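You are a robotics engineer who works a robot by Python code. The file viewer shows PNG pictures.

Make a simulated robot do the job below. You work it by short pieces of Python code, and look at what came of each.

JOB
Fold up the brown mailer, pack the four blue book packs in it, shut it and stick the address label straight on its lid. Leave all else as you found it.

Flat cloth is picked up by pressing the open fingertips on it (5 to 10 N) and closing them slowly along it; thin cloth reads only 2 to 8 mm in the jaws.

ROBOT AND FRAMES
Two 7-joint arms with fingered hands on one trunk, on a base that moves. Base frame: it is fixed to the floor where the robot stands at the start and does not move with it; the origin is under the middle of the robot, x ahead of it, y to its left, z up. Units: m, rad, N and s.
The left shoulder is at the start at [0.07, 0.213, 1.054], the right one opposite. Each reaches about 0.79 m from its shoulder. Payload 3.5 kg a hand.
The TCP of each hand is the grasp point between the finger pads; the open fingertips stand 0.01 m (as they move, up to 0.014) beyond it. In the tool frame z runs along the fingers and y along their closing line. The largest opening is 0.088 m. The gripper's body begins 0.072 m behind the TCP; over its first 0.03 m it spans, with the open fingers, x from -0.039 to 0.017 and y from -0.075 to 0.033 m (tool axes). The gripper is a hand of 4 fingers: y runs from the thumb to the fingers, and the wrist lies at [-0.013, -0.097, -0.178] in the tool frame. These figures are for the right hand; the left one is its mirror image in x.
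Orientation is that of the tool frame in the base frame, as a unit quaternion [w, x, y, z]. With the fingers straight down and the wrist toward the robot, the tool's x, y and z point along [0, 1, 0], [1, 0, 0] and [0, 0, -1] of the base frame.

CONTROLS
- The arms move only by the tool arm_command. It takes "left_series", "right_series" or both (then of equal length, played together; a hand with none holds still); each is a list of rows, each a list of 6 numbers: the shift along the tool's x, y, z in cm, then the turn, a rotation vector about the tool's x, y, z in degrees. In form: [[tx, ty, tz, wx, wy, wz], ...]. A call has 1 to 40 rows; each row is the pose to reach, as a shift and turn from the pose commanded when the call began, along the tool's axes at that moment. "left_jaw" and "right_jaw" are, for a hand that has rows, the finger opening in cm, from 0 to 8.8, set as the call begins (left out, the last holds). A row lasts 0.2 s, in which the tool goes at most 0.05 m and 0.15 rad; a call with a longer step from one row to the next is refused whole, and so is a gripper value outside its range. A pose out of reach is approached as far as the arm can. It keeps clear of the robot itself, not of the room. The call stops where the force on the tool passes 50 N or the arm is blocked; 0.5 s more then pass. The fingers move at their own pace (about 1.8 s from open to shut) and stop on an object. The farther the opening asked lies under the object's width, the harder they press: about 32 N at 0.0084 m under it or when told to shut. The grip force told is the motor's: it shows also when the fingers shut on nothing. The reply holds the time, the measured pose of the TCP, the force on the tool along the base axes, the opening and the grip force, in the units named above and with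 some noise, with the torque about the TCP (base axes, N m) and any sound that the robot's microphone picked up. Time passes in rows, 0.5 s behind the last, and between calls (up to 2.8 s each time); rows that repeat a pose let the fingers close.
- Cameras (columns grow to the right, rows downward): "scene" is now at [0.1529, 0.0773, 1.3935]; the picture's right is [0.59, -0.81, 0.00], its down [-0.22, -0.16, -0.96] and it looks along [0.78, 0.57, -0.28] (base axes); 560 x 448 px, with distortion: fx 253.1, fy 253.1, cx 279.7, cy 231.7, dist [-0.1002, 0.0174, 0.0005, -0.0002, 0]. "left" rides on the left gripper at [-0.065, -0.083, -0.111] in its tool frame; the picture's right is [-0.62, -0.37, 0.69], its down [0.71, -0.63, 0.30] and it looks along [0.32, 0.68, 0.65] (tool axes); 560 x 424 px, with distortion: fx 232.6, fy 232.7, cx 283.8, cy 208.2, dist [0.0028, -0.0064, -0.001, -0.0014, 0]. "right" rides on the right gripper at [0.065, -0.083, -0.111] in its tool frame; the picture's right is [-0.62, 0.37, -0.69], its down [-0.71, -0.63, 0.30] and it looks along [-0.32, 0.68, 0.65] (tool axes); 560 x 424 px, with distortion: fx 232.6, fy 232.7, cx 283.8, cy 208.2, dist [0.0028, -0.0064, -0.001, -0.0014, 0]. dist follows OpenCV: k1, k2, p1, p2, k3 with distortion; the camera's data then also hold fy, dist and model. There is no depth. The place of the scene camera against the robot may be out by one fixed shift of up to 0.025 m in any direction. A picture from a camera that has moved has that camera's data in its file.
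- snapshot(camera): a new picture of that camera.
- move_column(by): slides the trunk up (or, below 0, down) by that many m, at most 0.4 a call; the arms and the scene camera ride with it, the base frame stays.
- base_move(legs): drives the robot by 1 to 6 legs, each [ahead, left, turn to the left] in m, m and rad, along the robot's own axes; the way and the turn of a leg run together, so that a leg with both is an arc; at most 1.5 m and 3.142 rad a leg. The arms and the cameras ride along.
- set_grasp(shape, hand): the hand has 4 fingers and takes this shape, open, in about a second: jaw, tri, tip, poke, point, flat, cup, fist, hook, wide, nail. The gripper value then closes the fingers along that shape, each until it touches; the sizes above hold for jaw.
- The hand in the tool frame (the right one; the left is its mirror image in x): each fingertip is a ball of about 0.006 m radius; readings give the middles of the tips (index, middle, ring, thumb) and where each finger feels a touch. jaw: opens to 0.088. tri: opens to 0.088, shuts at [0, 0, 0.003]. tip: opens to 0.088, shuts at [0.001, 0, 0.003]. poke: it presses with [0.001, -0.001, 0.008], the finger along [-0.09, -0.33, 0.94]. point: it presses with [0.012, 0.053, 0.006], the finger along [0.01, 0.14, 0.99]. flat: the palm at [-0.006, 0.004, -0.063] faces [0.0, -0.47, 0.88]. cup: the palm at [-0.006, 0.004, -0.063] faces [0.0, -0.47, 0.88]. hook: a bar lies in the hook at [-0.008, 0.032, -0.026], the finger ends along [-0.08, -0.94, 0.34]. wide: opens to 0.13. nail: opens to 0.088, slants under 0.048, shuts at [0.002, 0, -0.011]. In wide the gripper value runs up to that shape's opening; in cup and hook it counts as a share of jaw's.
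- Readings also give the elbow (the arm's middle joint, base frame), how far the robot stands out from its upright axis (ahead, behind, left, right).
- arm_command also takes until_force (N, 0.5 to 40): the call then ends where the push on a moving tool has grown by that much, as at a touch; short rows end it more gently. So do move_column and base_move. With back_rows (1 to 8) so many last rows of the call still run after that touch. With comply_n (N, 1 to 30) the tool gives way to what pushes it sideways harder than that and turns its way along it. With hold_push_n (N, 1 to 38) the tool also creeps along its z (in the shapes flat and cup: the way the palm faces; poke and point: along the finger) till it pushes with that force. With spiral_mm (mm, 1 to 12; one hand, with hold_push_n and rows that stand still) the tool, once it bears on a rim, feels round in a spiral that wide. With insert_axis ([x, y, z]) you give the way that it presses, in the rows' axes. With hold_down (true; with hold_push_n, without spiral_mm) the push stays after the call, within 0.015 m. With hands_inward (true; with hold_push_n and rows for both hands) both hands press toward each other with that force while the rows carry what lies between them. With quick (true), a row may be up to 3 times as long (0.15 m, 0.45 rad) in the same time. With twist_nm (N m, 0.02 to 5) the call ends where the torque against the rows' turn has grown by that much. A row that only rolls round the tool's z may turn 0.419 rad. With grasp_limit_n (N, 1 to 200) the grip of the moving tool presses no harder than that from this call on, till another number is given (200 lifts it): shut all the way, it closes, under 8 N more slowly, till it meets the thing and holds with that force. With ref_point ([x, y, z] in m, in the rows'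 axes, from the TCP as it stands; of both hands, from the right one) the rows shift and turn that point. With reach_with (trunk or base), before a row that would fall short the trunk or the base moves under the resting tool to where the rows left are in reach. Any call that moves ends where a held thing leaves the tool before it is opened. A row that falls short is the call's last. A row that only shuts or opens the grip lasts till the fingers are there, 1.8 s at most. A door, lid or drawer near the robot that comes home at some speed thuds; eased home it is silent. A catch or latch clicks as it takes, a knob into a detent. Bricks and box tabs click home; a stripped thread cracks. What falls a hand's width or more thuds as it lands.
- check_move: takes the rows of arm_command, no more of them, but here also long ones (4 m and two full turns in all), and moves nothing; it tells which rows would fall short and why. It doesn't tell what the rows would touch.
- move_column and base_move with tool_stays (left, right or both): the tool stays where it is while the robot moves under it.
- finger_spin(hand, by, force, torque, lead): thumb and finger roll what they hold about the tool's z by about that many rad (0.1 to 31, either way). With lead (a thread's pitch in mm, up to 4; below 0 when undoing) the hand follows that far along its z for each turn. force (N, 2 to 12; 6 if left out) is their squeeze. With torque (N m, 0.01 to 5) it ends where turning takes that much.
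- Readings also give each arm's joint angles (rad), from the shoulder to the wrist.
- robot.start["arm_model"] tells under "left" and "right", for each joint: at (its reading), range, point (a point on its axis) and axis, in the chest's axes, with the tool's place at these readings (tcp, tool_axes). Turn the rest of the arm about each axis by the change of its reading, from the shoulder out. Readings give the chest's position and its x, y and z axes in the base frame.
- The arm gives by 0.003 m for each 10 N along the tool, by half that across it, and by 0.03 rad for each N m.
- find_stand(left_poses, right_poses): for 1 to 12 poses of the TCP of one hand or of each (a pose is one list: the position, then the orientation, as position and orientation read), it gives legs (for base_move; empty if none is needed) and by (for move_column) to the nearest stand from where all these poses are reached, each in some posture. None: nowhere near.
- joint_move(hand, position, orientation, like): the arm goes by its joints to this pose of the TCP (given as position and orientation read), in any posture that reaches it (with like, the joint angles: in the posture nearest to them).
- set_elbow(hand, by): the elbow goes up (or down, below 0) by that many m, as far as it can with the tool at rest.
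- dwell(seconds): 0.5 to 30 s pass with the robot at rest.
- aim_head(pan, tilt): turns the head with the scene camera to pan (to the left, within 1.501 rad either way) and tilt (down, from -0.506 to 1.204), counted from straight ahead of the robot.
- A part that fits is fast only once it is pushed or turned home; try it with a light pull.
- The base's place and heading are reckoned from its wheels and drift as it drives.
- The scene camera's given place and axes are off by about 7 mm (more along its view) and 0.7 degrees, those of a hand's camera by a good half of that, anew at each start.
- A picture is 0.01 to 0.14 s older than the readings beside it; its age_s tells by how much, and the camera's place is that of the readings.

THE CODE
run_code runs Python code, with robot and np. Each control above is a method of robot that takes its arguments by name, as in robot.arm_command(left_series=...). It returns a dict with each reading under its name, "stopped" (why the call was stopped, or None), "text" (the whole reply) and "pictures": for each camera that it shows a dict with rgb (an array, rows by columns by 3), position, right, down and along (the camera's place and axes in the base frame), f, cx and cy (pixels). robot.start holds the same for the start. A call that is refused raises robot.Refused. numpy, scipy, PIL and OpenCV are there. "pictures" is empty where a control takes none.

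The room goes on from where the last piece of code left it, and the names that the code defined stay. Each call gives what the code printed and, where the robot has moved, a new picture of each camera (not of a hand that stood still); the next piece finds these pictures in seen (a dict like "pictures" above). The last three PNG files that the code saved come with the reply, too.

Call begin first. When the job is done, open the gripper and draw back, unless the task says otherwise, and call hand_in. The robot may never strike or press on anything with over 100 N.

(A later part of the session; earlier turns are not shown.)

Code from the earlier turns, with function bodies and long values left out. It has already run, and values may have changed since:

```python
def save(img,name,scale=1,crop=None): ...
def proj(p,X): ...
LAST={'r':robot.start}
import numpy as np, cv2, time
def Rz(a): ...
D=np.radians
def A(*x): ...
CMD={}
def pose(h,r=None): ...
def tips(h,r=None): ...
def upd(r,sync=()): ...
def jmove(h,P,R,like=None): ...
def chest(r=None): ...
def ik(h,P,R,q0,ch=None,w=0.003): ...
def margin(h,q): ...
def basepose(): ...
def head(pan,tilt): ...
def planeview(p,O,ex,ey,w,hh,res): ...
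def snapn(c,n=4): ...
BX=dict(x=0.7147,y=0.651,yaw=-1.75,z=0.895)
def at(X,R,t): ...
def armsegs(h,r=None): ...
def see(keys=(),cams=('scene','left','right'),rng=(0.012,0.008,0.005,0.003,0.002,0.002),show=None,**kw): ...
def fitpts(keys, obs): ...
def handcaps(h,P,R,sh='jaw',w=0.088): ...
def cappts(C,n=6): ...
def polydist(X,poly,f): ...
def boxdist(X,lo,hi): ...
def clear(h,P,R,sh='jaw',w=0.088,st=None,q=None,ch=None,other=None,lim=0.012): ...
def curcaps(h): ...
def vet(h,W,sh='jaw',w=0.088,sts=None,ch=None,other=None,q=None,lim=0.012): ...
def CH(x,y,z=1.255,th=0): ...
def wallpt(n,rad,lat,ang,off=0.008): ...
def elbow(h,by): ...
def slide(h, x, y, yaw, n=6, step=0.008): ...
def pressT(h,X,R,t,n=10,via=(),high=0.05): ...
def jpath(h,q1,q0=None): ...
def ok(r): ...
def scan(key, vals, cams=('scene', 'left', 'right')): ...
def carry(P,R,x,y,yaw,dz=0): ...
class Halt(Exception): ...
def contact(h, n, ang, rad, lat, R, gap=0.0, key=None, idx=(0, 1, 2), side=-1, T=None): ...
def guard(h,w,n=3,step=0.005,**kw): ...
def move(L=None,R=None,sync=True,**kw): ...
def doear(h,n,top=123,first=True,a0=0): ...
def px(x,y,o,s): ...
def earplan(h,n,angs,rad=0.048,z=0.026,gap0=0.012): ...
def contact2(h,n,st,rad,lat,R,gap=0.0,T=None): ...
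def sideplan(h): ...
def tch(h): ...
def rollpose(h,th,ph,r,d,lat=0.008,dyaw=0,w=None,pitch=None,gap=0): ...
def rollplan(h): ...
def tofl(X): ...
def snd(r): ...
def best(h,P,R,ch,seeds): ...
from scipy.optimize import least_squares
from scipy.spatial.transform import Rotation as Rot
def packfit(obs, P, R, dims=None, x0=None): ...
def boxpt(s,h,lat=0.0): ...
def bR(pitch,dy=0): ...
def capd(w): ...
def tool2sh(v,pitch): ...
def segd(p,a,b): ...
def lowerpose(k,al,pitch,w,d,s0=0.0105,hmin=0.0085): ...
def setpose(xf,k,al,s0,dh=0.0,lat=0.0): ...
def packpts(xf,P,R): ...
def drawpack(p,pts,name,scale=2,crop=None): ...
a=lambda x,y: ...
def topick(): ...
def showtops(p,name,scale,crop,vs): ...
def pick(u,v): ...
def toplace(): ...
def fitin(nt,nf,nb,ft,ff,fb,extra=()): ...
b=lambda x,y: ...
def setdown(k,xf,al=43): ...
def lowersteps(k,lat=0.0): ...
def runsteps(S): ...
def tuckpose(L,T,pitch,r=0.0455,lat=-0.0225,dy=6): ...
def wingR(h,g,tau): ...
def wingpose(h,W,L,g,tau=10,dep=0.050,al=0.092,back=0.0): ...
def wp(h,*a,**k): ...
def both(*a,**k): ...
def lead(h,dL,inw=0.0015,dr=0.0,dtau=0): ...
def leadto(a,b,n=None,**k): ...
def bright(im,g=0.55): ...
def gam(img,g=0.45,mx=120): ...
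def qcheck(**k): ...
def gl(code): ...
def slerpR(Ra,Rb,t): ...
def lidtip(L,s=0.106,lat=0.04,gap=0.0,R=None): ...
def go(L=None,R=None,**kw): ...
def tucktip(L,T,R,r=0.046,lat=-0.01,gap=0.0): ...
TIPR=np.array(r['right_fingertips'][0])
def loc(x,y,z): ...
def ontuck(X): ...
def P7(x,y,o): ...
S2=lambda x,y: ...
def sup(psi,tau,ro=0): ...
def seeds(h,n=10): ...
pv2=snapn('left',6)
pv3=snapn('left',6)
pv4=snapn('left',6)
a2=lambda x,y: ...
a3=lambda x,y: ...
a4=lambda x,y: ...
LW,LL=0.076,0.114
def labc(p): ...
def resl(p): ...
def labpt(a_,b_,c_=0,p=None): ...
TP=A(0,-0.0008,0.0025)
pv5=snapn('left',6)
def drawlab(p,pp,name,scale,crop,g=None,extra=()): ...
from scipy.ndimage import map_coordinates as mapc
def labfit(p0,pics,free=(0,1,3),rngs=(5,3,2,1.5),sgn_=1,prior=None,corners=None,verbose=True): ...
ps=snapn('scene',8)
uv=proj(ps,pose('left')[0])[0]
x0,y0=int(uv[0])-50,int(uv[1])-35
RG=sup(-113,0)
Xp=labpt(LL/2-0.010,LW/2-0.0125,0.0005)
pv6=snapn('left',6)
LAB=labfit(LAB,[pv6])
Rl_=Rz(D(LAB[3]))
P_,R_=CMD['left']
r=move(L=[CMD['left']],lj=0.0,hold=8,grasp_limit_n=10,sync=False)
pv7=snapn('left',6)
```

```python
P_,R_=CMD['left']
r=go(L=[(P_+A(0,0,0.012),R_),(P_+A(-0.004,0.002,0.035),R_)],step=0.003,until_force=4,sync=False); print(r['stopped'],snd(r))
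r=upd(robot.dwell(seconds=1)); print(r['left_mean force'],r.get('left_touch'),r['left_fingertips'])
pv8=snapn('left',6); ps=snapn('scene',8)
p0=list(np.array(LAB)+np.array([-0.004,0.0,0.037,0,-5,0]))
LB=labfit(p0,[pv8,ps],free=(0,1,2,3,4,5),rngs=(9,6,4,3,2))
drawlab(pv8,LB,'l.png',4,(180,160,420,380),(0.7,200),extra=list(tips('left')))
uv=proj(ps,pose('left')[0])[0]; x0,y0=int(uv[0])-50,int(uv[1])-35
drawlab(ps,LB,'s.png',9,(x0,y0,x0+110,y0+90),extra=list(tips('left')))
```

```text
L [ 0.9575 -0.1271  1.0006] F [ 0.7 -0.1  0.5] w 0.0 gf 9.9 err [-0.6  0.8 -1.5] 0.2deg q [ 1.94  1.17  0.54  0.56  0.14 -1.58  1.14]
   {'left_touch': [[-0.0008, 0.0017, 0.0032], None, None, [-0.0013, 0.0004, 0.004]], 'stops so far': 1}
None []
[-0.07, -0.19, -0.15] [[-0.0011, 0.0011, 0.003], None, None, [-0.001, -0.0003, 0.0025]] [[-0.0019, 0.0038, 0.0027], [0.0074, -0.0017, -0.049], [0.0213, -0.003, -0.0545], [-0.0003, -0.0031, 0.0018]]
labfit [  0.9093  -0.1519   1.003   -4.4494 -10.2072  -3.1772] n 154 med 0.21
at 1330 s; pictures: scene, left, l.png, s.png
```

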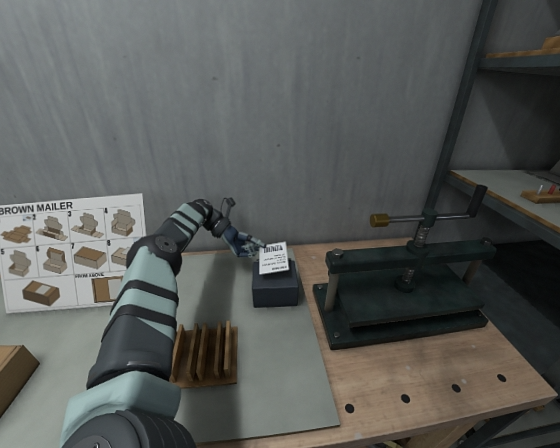

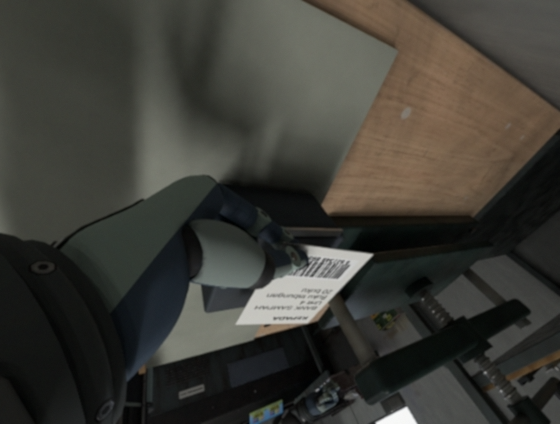

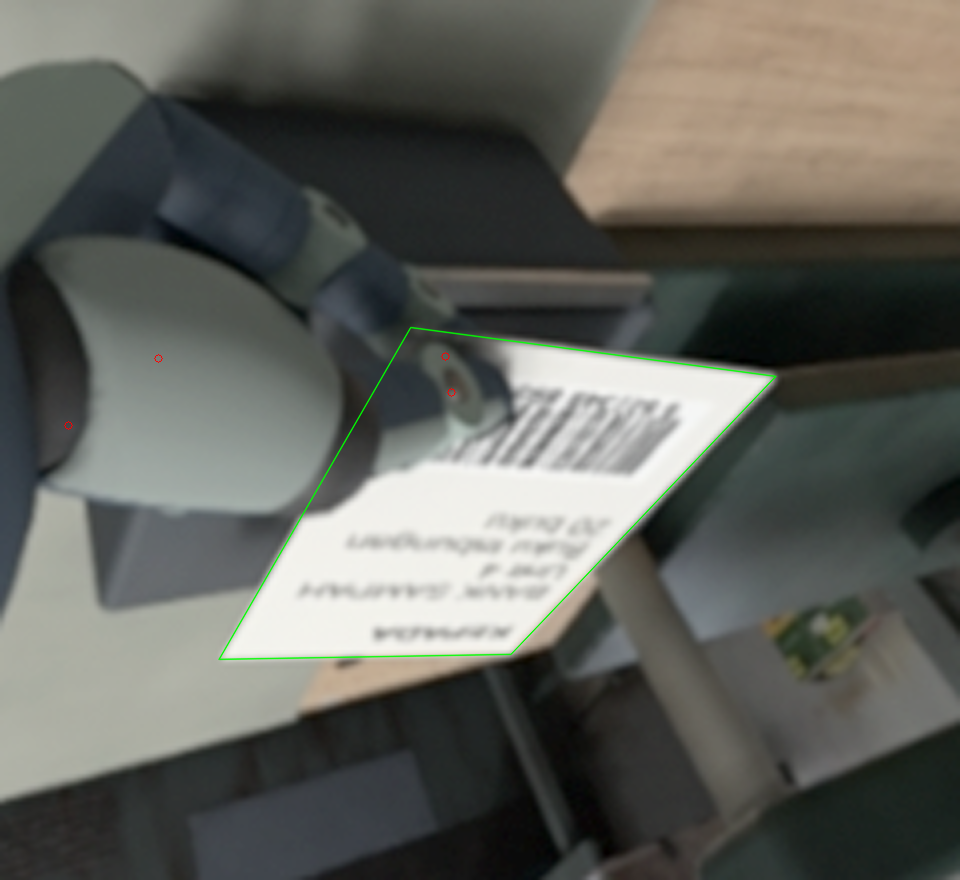

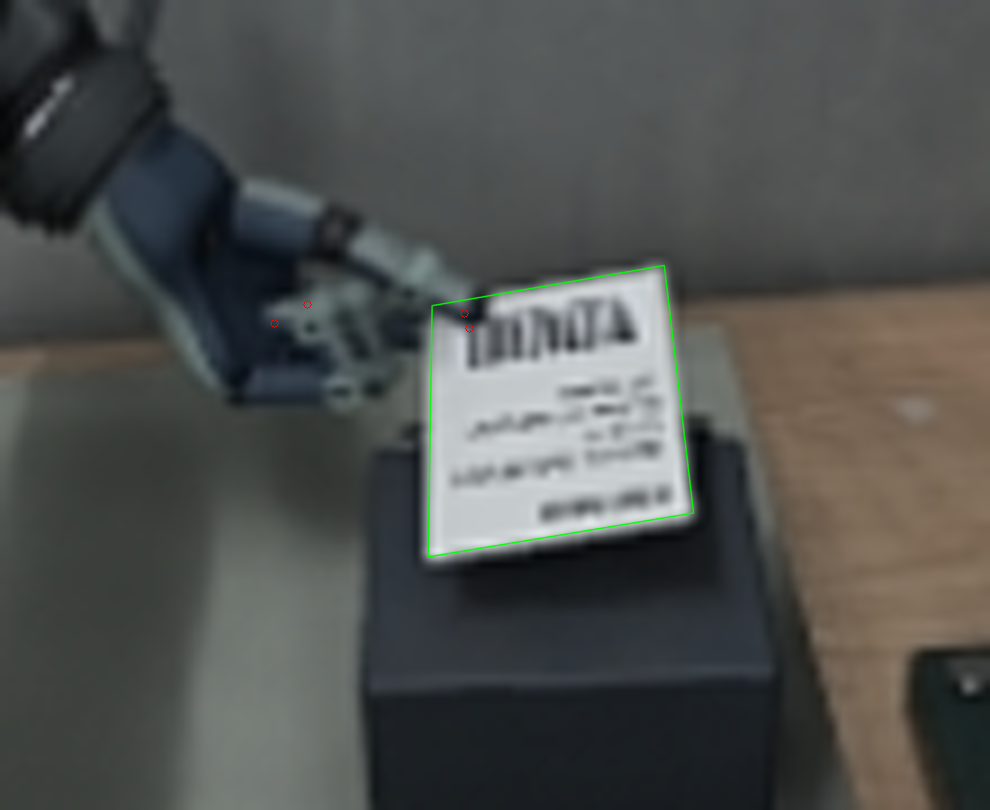

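```python
def labR(p): return Rz(D(p[3]))@Rot.from_rotvec(D(np.array([p[4],p[5],0.]))).as_matrix()
def lab2p(C,R):
    s_=least_squares(lambda x: Rot.from_matrix(labR([0,0,0,*x])@R.T).as_rotvec(),[np.degrees(np.arctan2(R[1,0],R[0,0])),0,0]); return list(C)+list(s_.x)
def intool(p,h='left'):
    P,R=pose(h); return (R.T@(np.array(p[:3])-P),R.T@labR(p))
def inworld(lt,PR=None):
    P,R=PR or pose('left'); return lab2p(P+R@lt[0],R@lt[1])
LTOOL=intool(LB); print(LTOOL)
print('pinch in label',LTOOL[1].T@(A(-0.001,0,0.003)-LTOOL[0]))
P_,R_=pose('left')
go(L=[(P_+A(-0.02,0.01,0.04),R_),(A(0.84,-0.08,1.09),sup(-105,10))],step=0.015,astep=0.05,hold=3)
def inhand(show='l.png'):
    p=snapn('left',5); lb=labfit(inworld(LTOOL),[p],free=(0,1,2,3,4,5),rngs=(5,3,2,1.5),prior=[.001,.001,.001,3,3,3]); lt=intool(lb)
    print('shift',np.round((lt[0]-LTOOL[0])*1000,1),'rot',np.round(np.degrees(Rot.from_matrix(LTOOL[1].T@lt[1]).as_rotvec()),1))
    if show: drawlab(p,lb,show,4,(200,190,420,380),(0.7,200))
    return lt
lt=inhand()
def placepose(phi,lt,C=None,yaw=None,lift=0.0):
    # label hinged about its right long edge, that edge on the lid
    yaw=BX['yaw']-180 if yaw is None else yaw
    C=loc(-0.003,0.020,0.0705) if C is None else C
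    Rf=Rz(D(yaw)); E=C+Rf@A(0,-LW/2,0)+A(0,0,lift); Rl=Rf@Rot.from_rotvec(A(D(phi),0,0)).as_matrix()
    Cc=E+Rl@A(0,LW/2,0); R=Rl@lt[1].T; return (Cc-R@lt[0],R)
pp=placepose(20,LTOOL); print(pp, np.degrees(np.arcsin(-pp[1][2,2])))
ql=np.array(LAST['r']['left_joint angles'])
for st in ((0.10,0.50,-10),(0.14,0.48,-10),(0.14,0.45,-20),(0.10,0.45,-20),(0.14,0.52,0)):
    ch=CH(st[0],st[1],1.24,D(st[2]))
    m,q=best('left',*pp,ch,[ql,np.array([2.0,0.8,0.4,1.2,-0.3,-1,1.7])])
    out=[]
    for dy in (60,80):
        m2,q2=best('right',*at(loc(0,0.055,0.08),bR(20,dy),TIPR),ch,[np.array([1.7,0.5,0.7,1.2,-0.4,-0.8,-1.3]),np.array([1.7,0.5,0.7,1.2,0.4,0.8,1.3])]); out.append((round(m2,2),np.round(q2,1)))
    print(st,round(m,2),None if q is None else np.round(q,1),out)
```

```text
(array([ 0.0345, -0.0025,  0.0418]), array([[-0.9441,  0.311 ,  0.109 ],
       [-0.0542,  0.1797, -0.9822],
       [-0.325 , -0.9333, -0.1529]]))
pinch in label [ 0.046   0.0256 -0.0004]
L [ 0.84   -0.0809  1.092 ] F [0.6 0.8 0.6] w 0.0 gf 9.9 err [ 0.  -0.9  2. ] 0.4deg q [ 2.89  0.69 -1.12  1.48 -1.26 -0.94  2.12]
   {'left_touch': [[-0.0009, 0.0011, 0.0027], None, None, [-0.0004, -0.0001, 0.0029]], 'stops so far': 1}
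labfit [ 0.7965 -0.1092  1.0849  3.1511  0.1165 -5.8819] n 73 med 0.07
shift [ 0.2  2.5 -2.4] rot [0.7 0.5 0. ]
(array([0.6957, 0.5173, 0.9885]), array([[-0.9287, -0.0263, -0.37  ],
       [ 0.3066,  0.5071, -0.8056],
       [ 0.2088, -0.8615, -0.4628]])) 27.570250935028504
(0.1, 0.5, -10) 0.58 [ 1.8  0.2  0.3  0.8 -0.2 -1.3  1.6] [(np.float64(0.68), array([ 1.8,  0.3,  0.7,  1.5, -0.2, -0.1, -1.3])), (np.float64(0.61), array([ 1.8,  0.2,  0.7,  1.2, -0.3, -0.5, -1.4]))]
(0.14, 0.48, -10) 0.63 [ 2.   0.2  0.2  1.2 -0.2 -1.1  1.6] [(np.float64(0.69), array([ 1.9,  0.3,  0.7,  1.7, -0.2,  0.1, -1.3])), (np.float64(0.64), array([ 1.8,  0.2,  0.7,  1.5, -0.3, -0.4, -1.4]))]
(0.14, 0.45, -20) 0.83 [ 2.1  0.5 -0.   1.4 -0.2 -1.   1.4] [(np.float64(0.4), array([ 1.8, -0. ,  0.8,  1.5, -0.1,  0. , -1.2])), (np.float64(0.33), array([ 1.7, -0.1,  0.8,  1.2, -0.3, -0.5, -1.4]))]
(0.1, 0.45, -20) 0.87 [ 2.   0.5  0.   1.2 -0.3 -1.1  1.5] [(np.float64(0.33), array([ 1.7, -0.1,  0.8,  1.3, -0.1, -0.1, -1.2])), (np.float64(0.24), array([ 1.6, -0.2,  0.8,  0.9, -0.3, -0.6, -1.3]))]
(0.14, 0.52, 0) 0.36 [ 1.8 -0.   0.4  0.8 -0.2 -1.3  1.7] [(np.float64(0.61), array([ 2.1,  0.4,  0.3,  1.9, -0.5,  0.1, -1.3])), (np.float64(0.83), array([ 1.9,  0.6,  0.5,  1.7, -0.3, -0.3, -1.5]))]
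at 1333 s; pictures: scene, left, l.png
```

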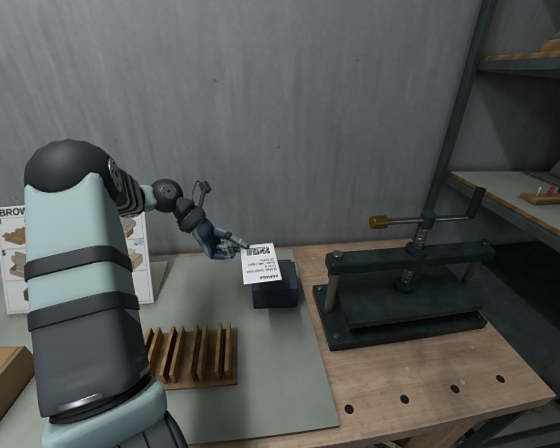

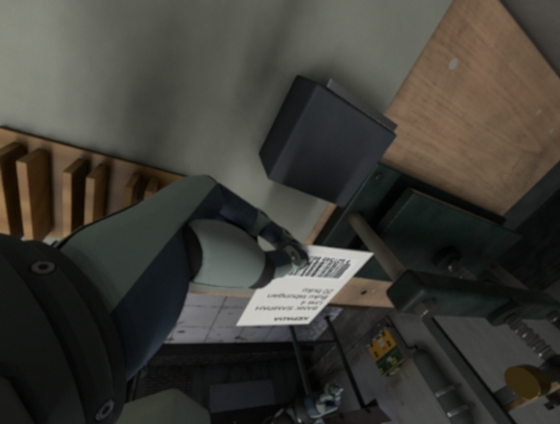

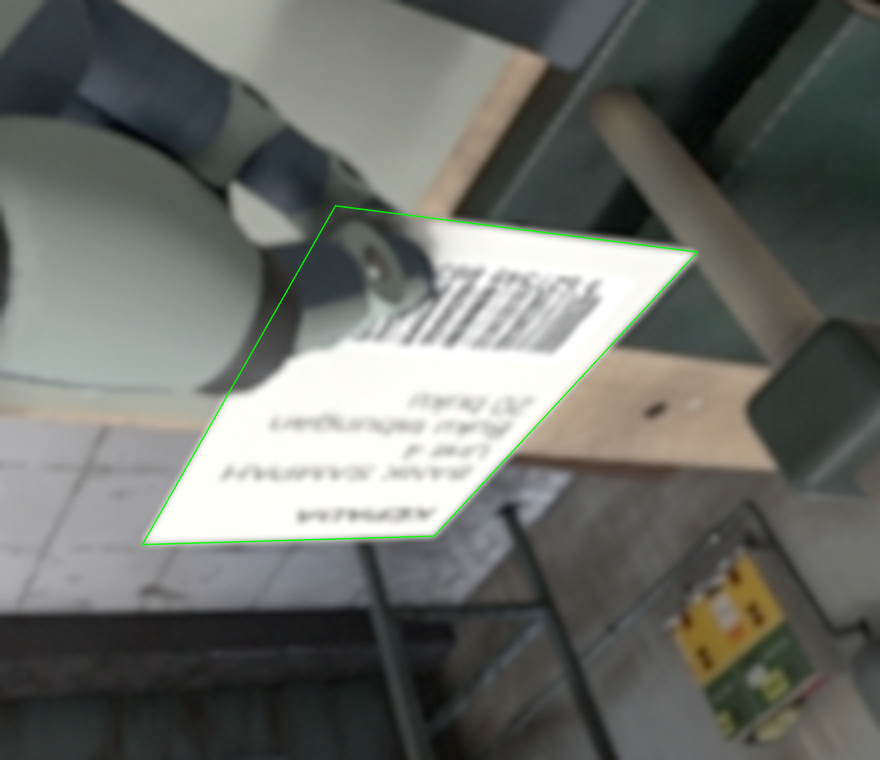

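```python
def drive(x,y,th,stay=None):
    b=basepose(); d=Rz(-b[2])@A(x-b[0],y-b[1],0); dth=th-b[2]
    if abs(dth)>1e-3:
        # arc leg: body-frame displacement of a constant twist
        a_=np.sin(dth)/dth; c_=(1-np.cos(dth))/dth; d=np.linalg.solve(np.array([[a_,-c_],[c_,a_]]),d[:2])
    kw={'tool_stays':stay} if stay else {}
    r=upd(robot.base_move(legs=[[float(d[0]),float(d[1]),float(dth)]],**kw))
    for h in ('left','right'): CMD[h]=pose(h)
    print(r['stopped'],basepose(),pose('left')[0],pose('right')[0],r['left_joint angles'],r['stands out']); return r
r=upd(robot.move_column(by=0.10,tool_stays='left')); print(r['stopped'],chest()[0])
drive(0.17,-0.07,D(-33),'left')
go(L=[(A(0.71,-0.06,1.09),sup(-108,20))],step=0.02,astep=0.05,hold=1)
drive(0.12,-0.09,D(-12),'left')
head(0.1,0.8)
lt=inhand()
```

```text
None [ 0.2203 -0.0325  1.2336]
None [ 0.167  -0.073  -0.5761] [ 0.8416 -0.0764  1.0942] [ 0.449  -0.4537  1.1089] [2.107, 0.763, -0.072, 0.97, -0.974, -1.087, 2.072] [0.617, 0.265, 0.59, 0.571]
L [ 0.7102 -0.0595  1.086 ] F [-0.3  0.1  0.3] w 0.0 gf 10.1 err [ 0.2  0.5 -4. ] 0.3deg q [ 2.48  0.3  -0.73  1.81 -1.02 -0.68  1.71]
   {'left_touch': [[-0.0015, 0.0009, 0.0026], None, None, [-0.001, 0.0007, 0.0023]], 'stops so far': 1}
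None [ 0.1288 -0.0869 -0.2121] [ 0.7139 -0.0637  1.0861] [ 0.5217 -0.3485  1.1077] [2.135, 0.239, -0.101, 1.15, -0.965, -0.951, 2.026] [0.665, 0.265, 0.386, 0.572]
labfit [ 0.6689 -0.0932  1.0737  0.1286 10.6399 -8.6795] n 7 med 0.22
shift [-0.7 -0.7  1.9] rot [1.9 0.7 0.3]
at 1347 s; pictures: scene, right, left, l.png
```

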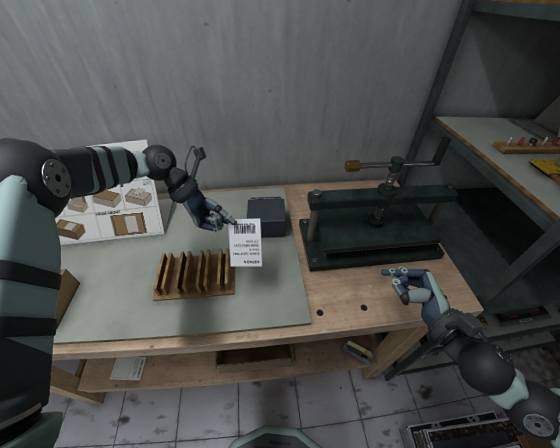

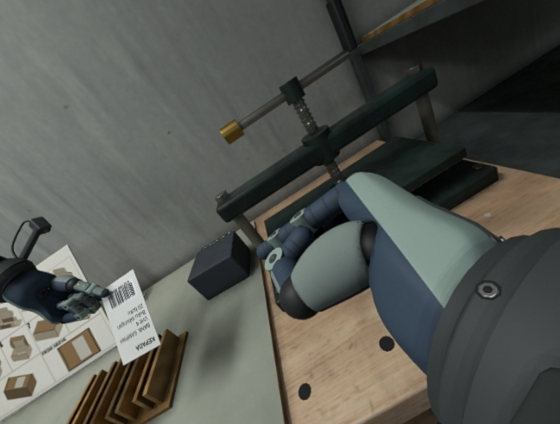

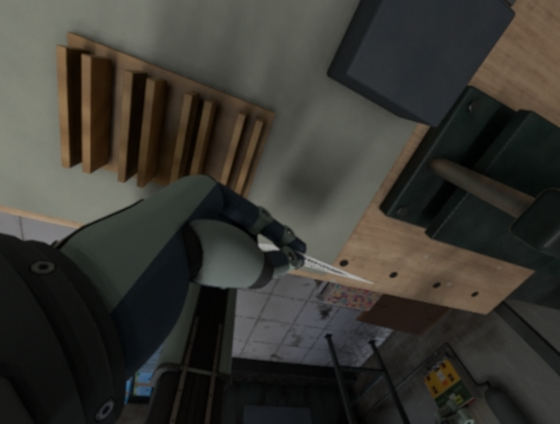

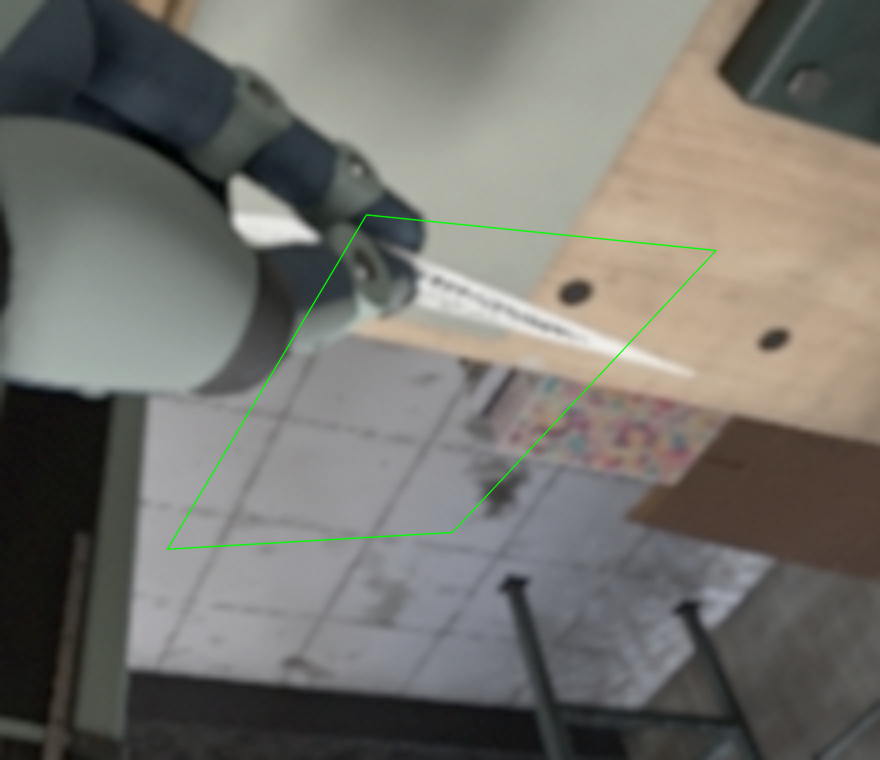

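```python
r=LAST['r']; print(r['left_fingertips'],r.get('left_touch'),r['left_grip_force'],r['left_grip_width'])
ps=snapn('scene',6); pr=snapn('right',4); pl=snapn('left',4)
save(ps['rgb'],'s.png',9,(185,190,285,280)); save(pr['rgb'],'r.png',7,(50,255,180,375))
```

```text
[[-0.0042, 0.0037, 0.0031], [0.0074, -0.0017, -0.049], [0.0213, -0.003, -0.0545], [0.002, -0.0017, 0.0014]] [[-0.0026, 0.0014, 0.0025], None, None, [-0.0003, 0.0014, 0.002]] 9.9 0.0
at 1347 s; pictures: s.png, r.png
```

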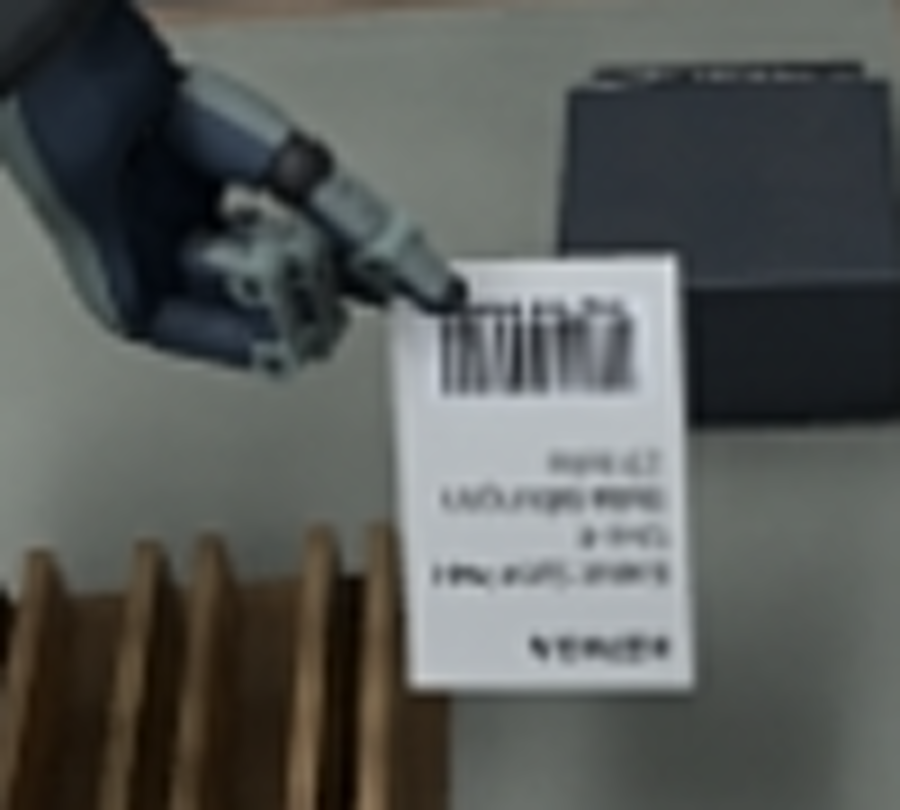

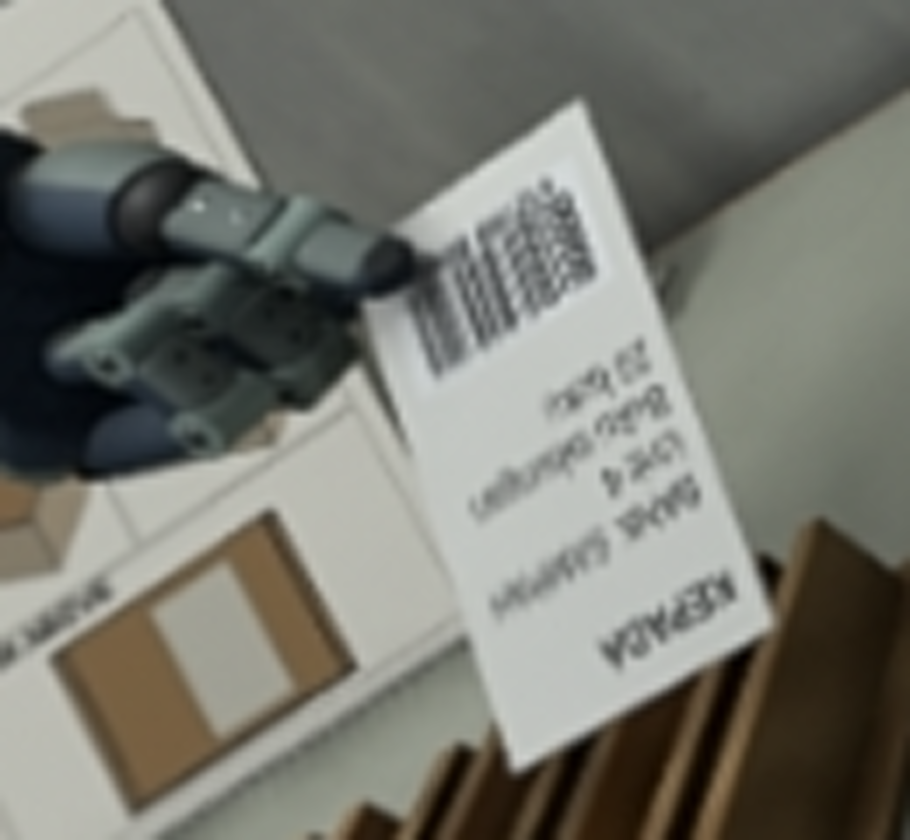

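```python
def labpnp(obs_):
    def rs(p):
        C=dict(zip(('FL','FR','NR','NL'),labc(p))); return np.concatenate([proj(pic,C[k])[0]-uv for k,pic,uv in obs_])
    s_=least_squares(rs,[0.67,-0.09,1.05,0,0,-40],x_scale=[.001,.001,.001,1,1,1]); print(s_.x,np.abs(s_.fun).max()); return list(s_.x)
sS=lambda x,y:px(x,y,(185,190),9); sR=lambda x,y:px(x,y,(50,255),7)
LB=labpnp([('FR',ps,sS(678,254)),('NR',ps,sS(695,688)),('NL',ps,sS(412,690)),('FR',pr,sR(581,96)),('NR',pr,sR(776,624)),('NL',pr,sR(514,775))])
LB=labfit(LB,[ps,pr],free=(0,1,2,3,4,5))
lt1=intool(LB); print('pinch in label',lt1[1].T@(A(-0.001,0.001,0.0025)-lt1[0]),'normal in tool',lt1[1][:,2])
r=move(L=[CMD['left']],lj=0.0,hold=6,grasp_limit_n=5,sync=False)
print(r['left_fingertips'],r.get('left_touch'),r['left_grip_force'])
ps=snapn('scene',4); pr=snapn('right',4)
save(pr['rgb'],'r.png',7,(50,255,180,375))
```

```text
[  0.6805  -0.0864   1.0454  -5.9584  -4.0379 -51.4252] 0.6425001436705315
labfit [  0.6811  -0.0859   1.0455  -6.7011  -3.5231 -52.1189] n 160 med 0.17
pinch in label [0.0498 0.0227 0.0004] normal in tool [ 0.7846 -0.6095 -0.1138]
L [ 0.7141 -0.0636  1.0855] F [ 0.4  0.2 -0.1] w 0.0 gf 4.8 err [ 0.3  0.1 -0.6] 0.1deg q [ 2.14  0.24 -0.1   1.15 -0.96 -0.95  2.03]
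   {'left_touch': [[0.0002, 0.0011, 0.0031], None, None, [0.0, -0.0002, 0.0019]], 'stops so far': 1}
[[-0.0023, 0.0043, 0.0032], [0.0069, -0.0023, -0.0481], [0.0207, -0.0027, -0.0546], [0.0027, -0.0025, 0.0022]] [[0.0002, 0.0011, 0.0031], None, None, [0.0, -0.0002, 0.0019]] 4.8
at 1349 s; pictures: scene, r.png
```

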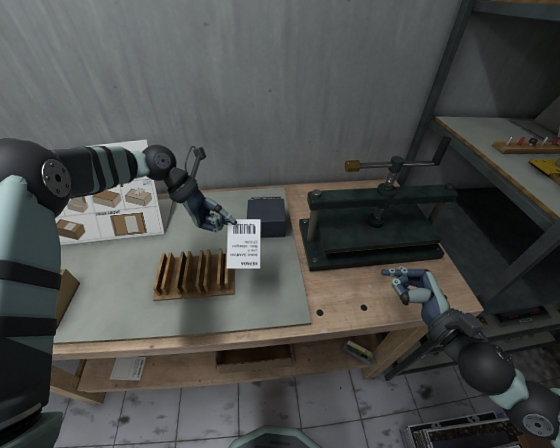

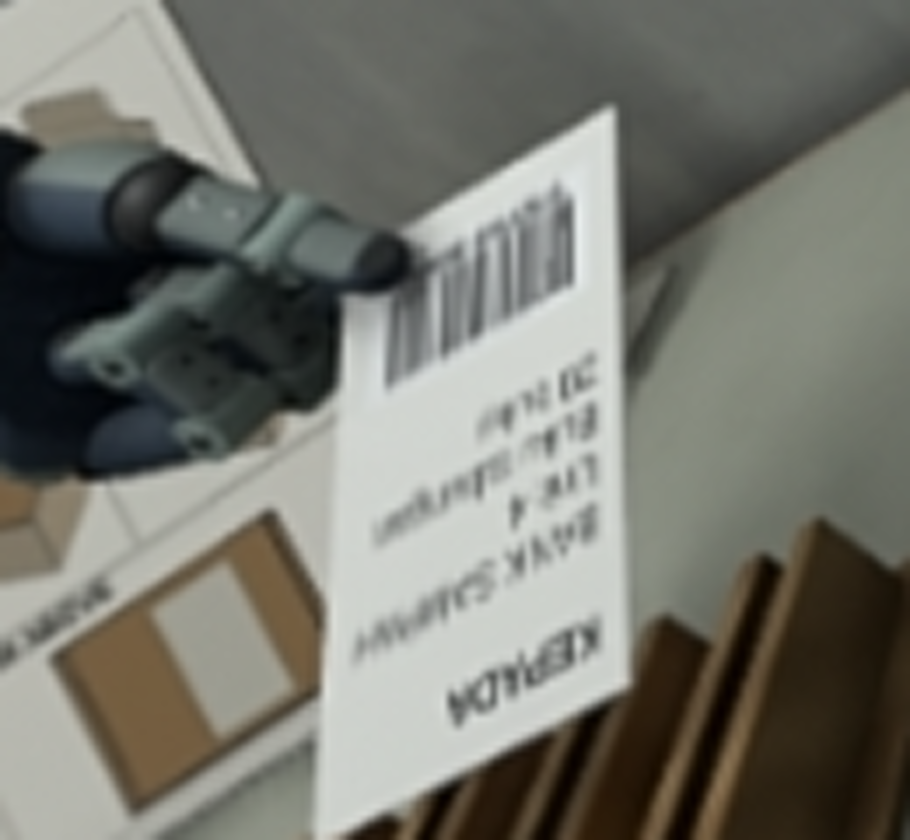

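```python
def refit(p0,pics,wide=False):
    lb=labfit(p0,pics,free=(0,1,2,3,4,5),rngs=(12,9,6,4,3,2,1.5) if wide else (5,3,2,1.5))
    lt=intool(lb); tp_=np.array(LAST['r']['left_fingertips'])[[0,3]].mean(0)
    print('   pinch from end/edge',np.round((A(LL/2,LW/2,0)-lt[1].T@(tp_-lt[0]))*1000,1),'normal in tool',np.round(lt[1][:,2],2)); return lb,lt
LB=labpnp([('FR',pr,sR(614,104)),('NR',pr,sR(634,688)),('NL',pr,sR(318,850)),('FL',pr,sR(347,268)),('NR',ps,A(260.5,268)),('NL',ps,A(227,268.5)),('FR',ps,A(259.5,219))])
LB,lt=refit(LB,[ps,pr])
r=move(L=[CMD['left']],lj=0.0,hold=6,grasp_limit_n=4,sync=False)
LB,lt=refit(LB,[snapn('scene',3),snapn('right',2)],True)
r=upd(robot.dwell(seconds=2))
LB,lt=refit(LB,[snapn('scene',3),snapn('right',2)],True)
print(r['left_fingertips'],r['left_grip_force'])
```

```text
[  0.6689  -0.0845   1.0558  -5.1187   0.7727 -32.6912] 0.9308334167295698
labfit [  0.6703  -0.0834   1.0559  -6.3307   1.9443 -33.5785] n 161 med 0.23
   pinch from end/edge [ 7.8 15.2  0.1] normal in tool [ 0.54 -0.83 -0.15]
L [ 0.7128 -0.062   1.0862] F [0.3 0.6 0. ] w 0.0 gf 4.4 err [-1.1  1.7  0.1] 0.1deg q [ 2.14  0.24 -0.1   1.16 -0.96 -0.95  2.02]
   {'left_touch': [[0.0003, 0.0013, 0.0028], None, None, [-0.0001, 0.0003, 0.0029]], 'stops so far': 1}
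labfit [  0.6703  -0.0846   1.0562  -4.9689   1.5512 -33.536 ] n 161 med 0.23
   pinch from end/edge [ 8.5 13.6 -1. ] normal in tool [ 0.53 -0.83 -0.15]
labfit [  0.6703  -0.0845   1.0562  -4.9786   1.5423 -33.5465] n 161 med 0.22
   pinch from end/edge [ 8.4 13.6 -1.1] normal in tool [ 0.53 -0.83 -0.15]
[[-0.0023, 0.0043, 0.0032], [0.0078, -0.0025, -0.0469], [0.0213, -0.0038, -0.0528], [0.0027, -0.0025, 0.0022]] 3.5
at 1352 s; pictures: scene
```

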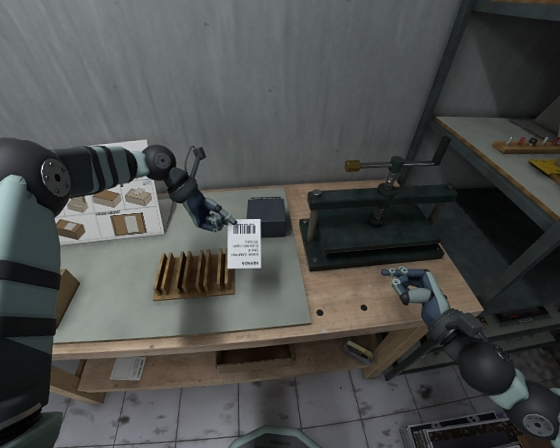

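```python
LTOOL=lt
r=drive(0.125,0.47,D(-12))
print(r['left_fingertips'],r.get('left_touch'))
ps=snapn('scene',4); pr=snapn('right',3)
LB,lt=refit(inworld(LTOOL),[ps,pr],True)
save(ps['rgb'],'s.png',5,(170,160,330,330))
```

```text
None [ 0.1196  0.4634 -0.2101] [0.7097 0.493  1.0863] [0.5198 0.207  1.1087] [2.14, 0.237, -0.106, 1.157, -0.967, -0.948, 2.025] [0.663, 0.265, 0.387, 0.571]
[[-0.0023, 0.0043, 0.0032], [0.0078, -0.0025, -0.0469], [0.0213, -0.0038, -0.0528], [0.0027, -0.0025, 0.0022]] [[-0.0002, 0.0006, 0.0023], None, None, [0.0001, 0.0003, 0.0035]]
labfit [  0.6672   0.4711   1.0571  -4.1998   1.4044 -33.369 ] n 162 med 0.11
   pinch from end/edge [ 8.6 14.9 -0.3] normal in tool [ 0.53 -0.84 -0.14]
at 1356 s; pictures: scene, right, left, s.png
```

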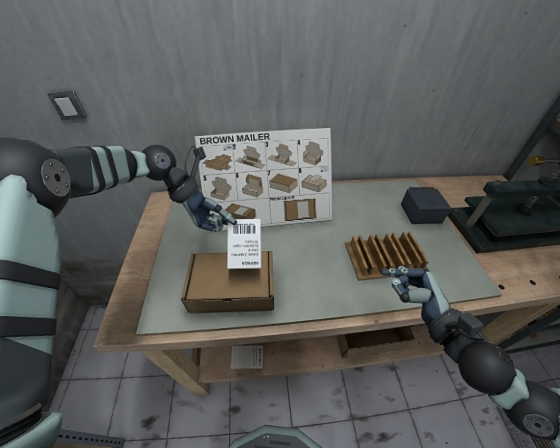

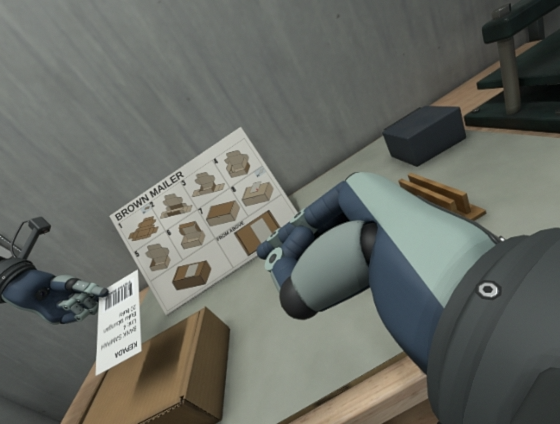

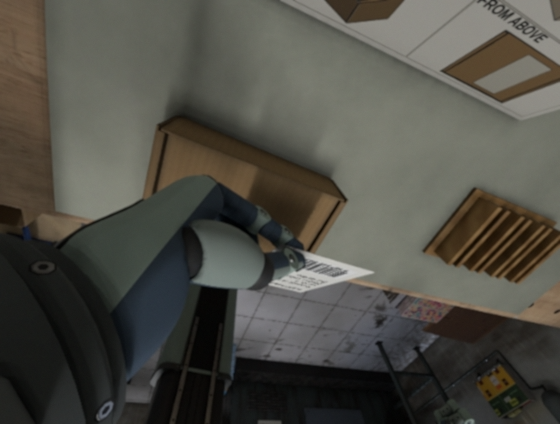

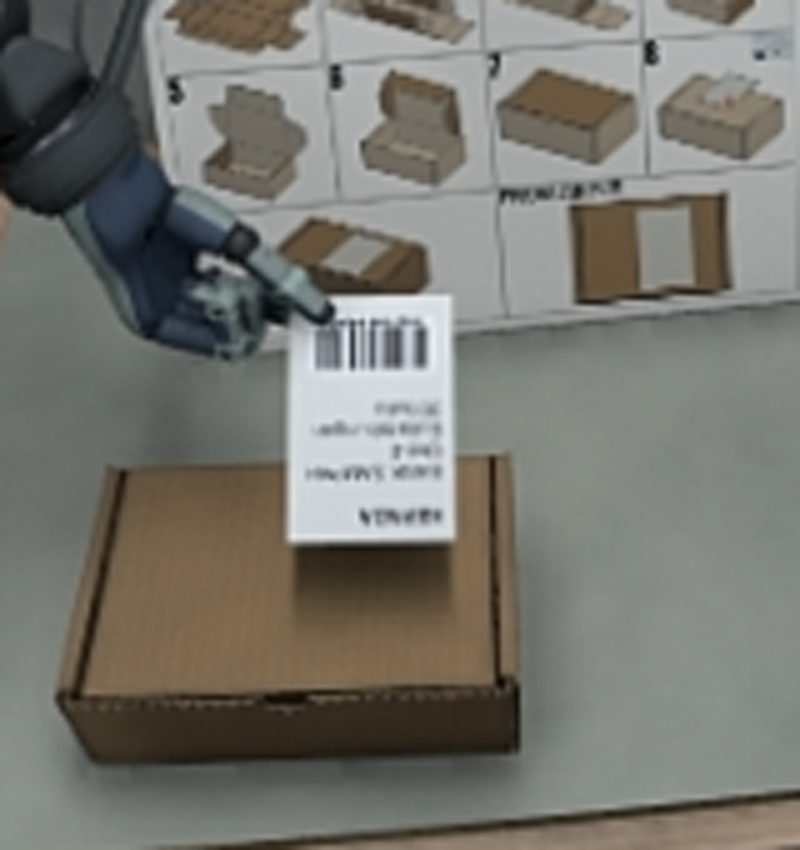

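```python
LTOOL=lt
q0=np.array(LAST['r']['right_joint angles'])
RP=bR(20,70)
Pp=A(0.60,0.22,1.12)
qp,e=ik('right',Pp,RP,np.array([2.0,0.8,0.6,1.6,-0.2,-0.4,-1.3])); print(qp,e,margin('right',qp)); jpath('right',qp,q0)
```

```text
[ 2.3147  0.7681  0.5358  1.678  -0.1317 -0.7391 -1.4529] 2.1729374352320527e-05 0.6523639035530686
[0.517 0.205 1.108] elbow [ 0.12 -0.05  1.21] wrist [0.33 0.12 1.12]
[0.538 0.247 1.102] elbow [ 0.17 -0.05  1.21] wrist [0.38 0.12 1.11]
[0.553 0.276 1.094] elbow [ 0.22 -0.05  1.23] wrist [0.43 0.12 1.12]
[0.566 0.283 1.087] elbow [ 0.25 -0.04  1.26] wrist [0.48 0.11 1.14]
[0.582 0.263 1.091] elbow [ 0.28 -0.02  1.31] wrist [0.52 0.09 1.18]
[0.6  0.22 1.12] elbow [0.29 0.01 1.36] wrist [0.55 0.08 1.25]
at 1356 s; pictures: none, as the robot has not moved
```

```python
r=jmove('right',Pp,RP,like=[float(x) for x in qp])
go(R=[(A(0.62,0.36,1.04),RP)],hold=3)
print(LAST['r']['left_fingertips'],LAST['r'].get('left_touch'),LAST['r']['right_fingertips'][0])
head(0.2,0.8)
BX['L']=96
see(['x','y','yaw','L'])
ps=snapn('scene',4); pr=snapn('right',3); pl=snapn('left',3)
LB,lt=refit(inworld(LTOOL),[ps,pr,pl],True)
```

```text
R [0.6004 0.2195 1.1206] F [ 1.3  0.7 -0.4] w 0.0001 gf 0.1 err [ 0.4 -0.5  0.6] 0.4deg q [ 2.32  0.78  0.53  1.69 -0.13 -0.74 -1.46]
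   {'left_touch': [[-0.0001, 0.0011, 0.004], None, None, [0.0002, 0.0002, 0.0034]], 'stops so far': 1}
R [0.6195 0.359  1.0388] F [ 0.2 -0.4 -0.4] w 0.0001 gf 0.0 err [-0.5 -1.  -1.2] 0.4deg q [ 2.05  0.48  0.66  1.73 -0.21 -0.34 -1.4 ]
   {'left_touch': [[-0.0003, 0.0007, 0.0027], None, None, [0.0002, -0.0001, 0.0026]], 'stops so far': 1}
[[-0.0023, 0.0043, 0.0032], [0.0078, -0.0025, -0.0469], [0.0213, -0.0038, -0.0528], [0.0027, -0.0025, 0.0022]] [[-0.0003, 0.0007, 0.0027], None, None, [0.0002, -0.0001, 0.0026]] [0.0017, -0.0013, 0.0027]
fit {'x': 0.6494, 'y': 0.5162, 'yaw': 177.1, 'L': 98.2}
a scene crop (184, 231, 306, 325) scale 6
b left crop (122, 103, 362, 296) scale 4
c right crop (99, 93, 285, 309) scale 4
labfit [  0.6665   0.4714   1.0588  -3.8981   1.4218 -31.9173] n 191 med 0.23
   pinch from end/edge [ 8.5 15.1  0.7] normal in tool [ 0.51 -0.85 -0.15]
at 1361 s; pictures: scene, right, a.png, b.png, c.png
```

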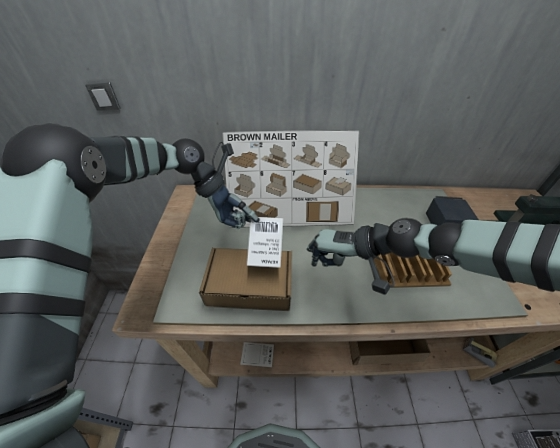

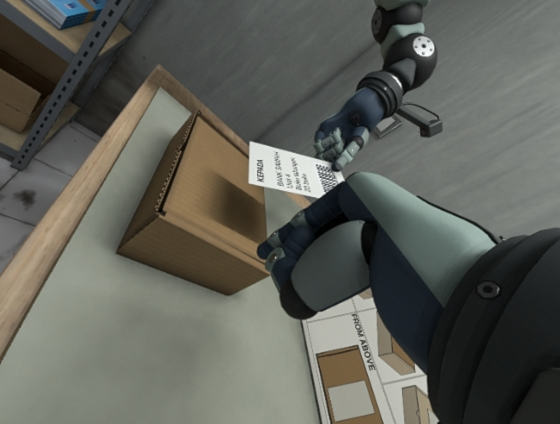

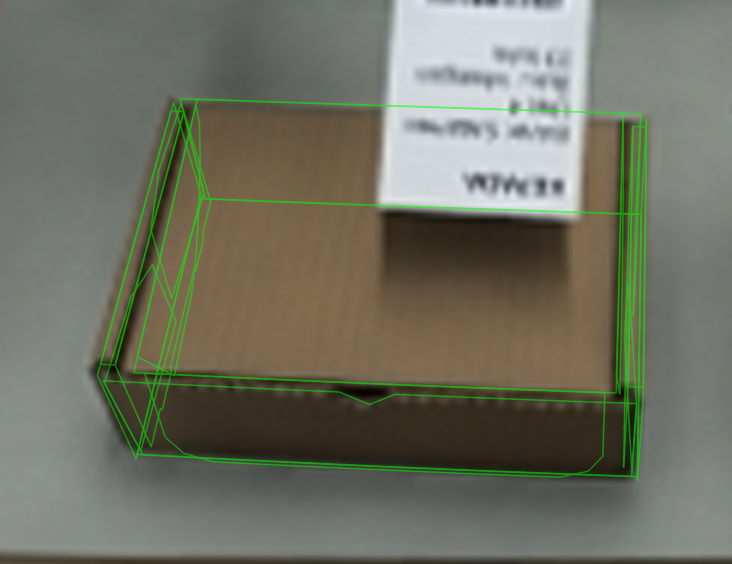

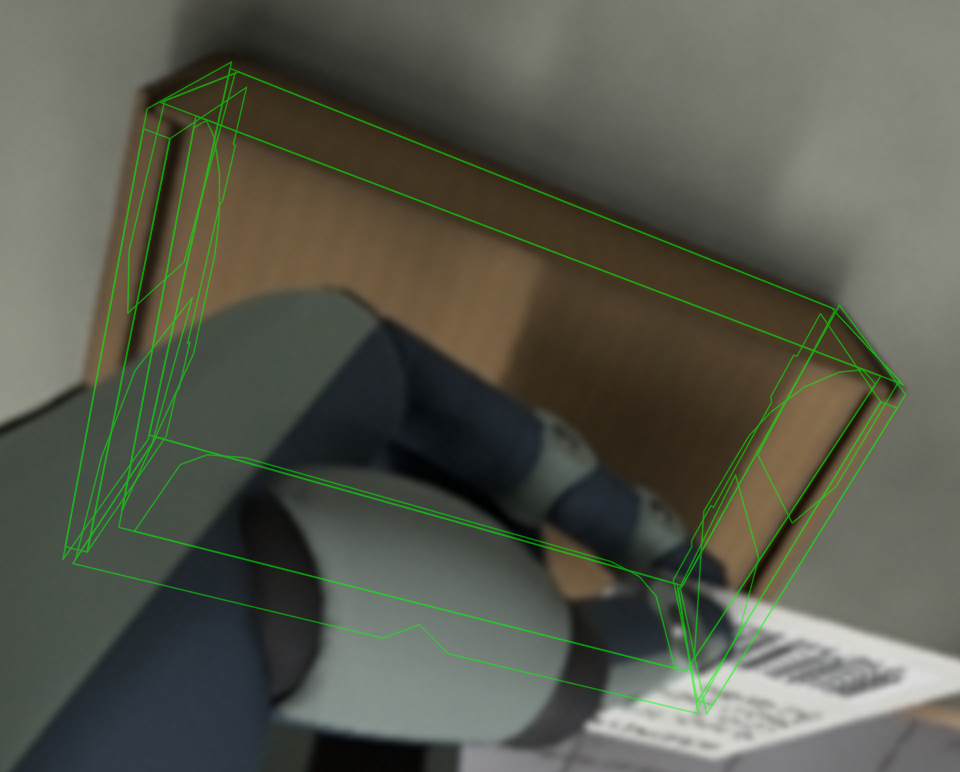

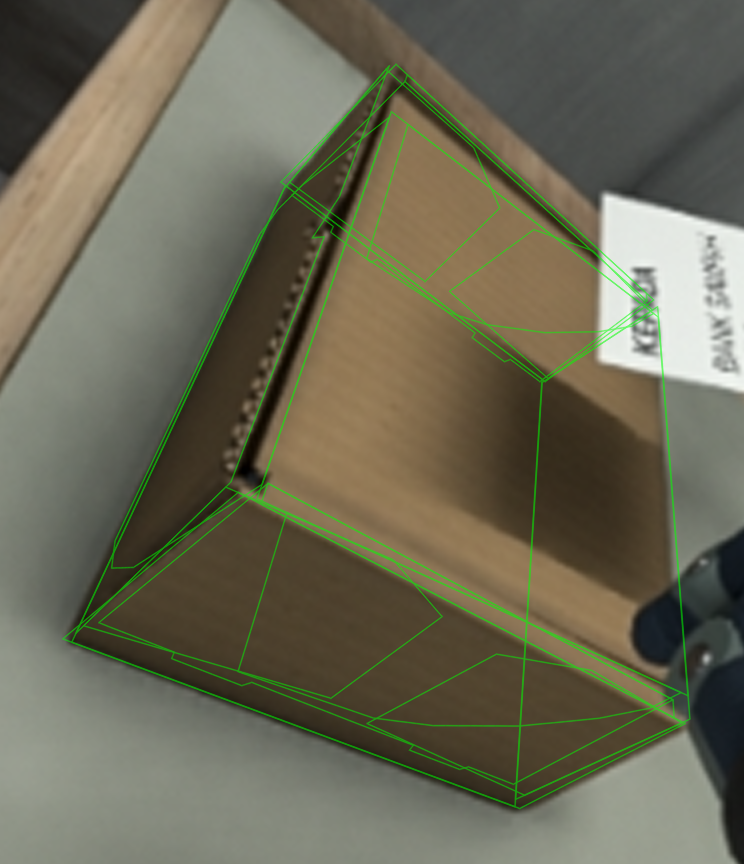

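```python
def lidview(p,z=0.9665,C=(0.648,0.517),yaw=-3.0,res=0.00033,w=0.26,h=0.19,g=(0.7,190)):
    R=Rz(D(yaw)); ex=R@A(0,-1,0); ey=R@A(-1,0,0); O=A(C[0],C[1],z)-ex*w/2-ey*h/2
    im=gam(planeview(p,O,ex,ey,w,h,res),*g).copy()
    for k in range(-12,13):
        x=int((w/2+k*0.01)/res); cv2.line(im,(x,0),(x,14 if k%5==0 else 6),(255,0,0),1)
    for k in range(-9,10):
        y=int((h/2+k*0.01)/res); cv2.line(im,(0,y),(14 if k%5==0 else 6,y),(255,0,0),1)
    return im,(lambda x,y:O+ex*x*res+ey*y*res)
ps=snapn('scene',10); pr=snapn('right',6); pl=snapn('left',6)
im1,f1=lidview(ps); im2,f2=lidview(pr); im3,f3=lidview(pl)
save(im1,'s.png'); save(im2,'r.png'); save(im3,'l.png')
```

```text
at 1361 s; pictures: s.png, r.png, l.png
```

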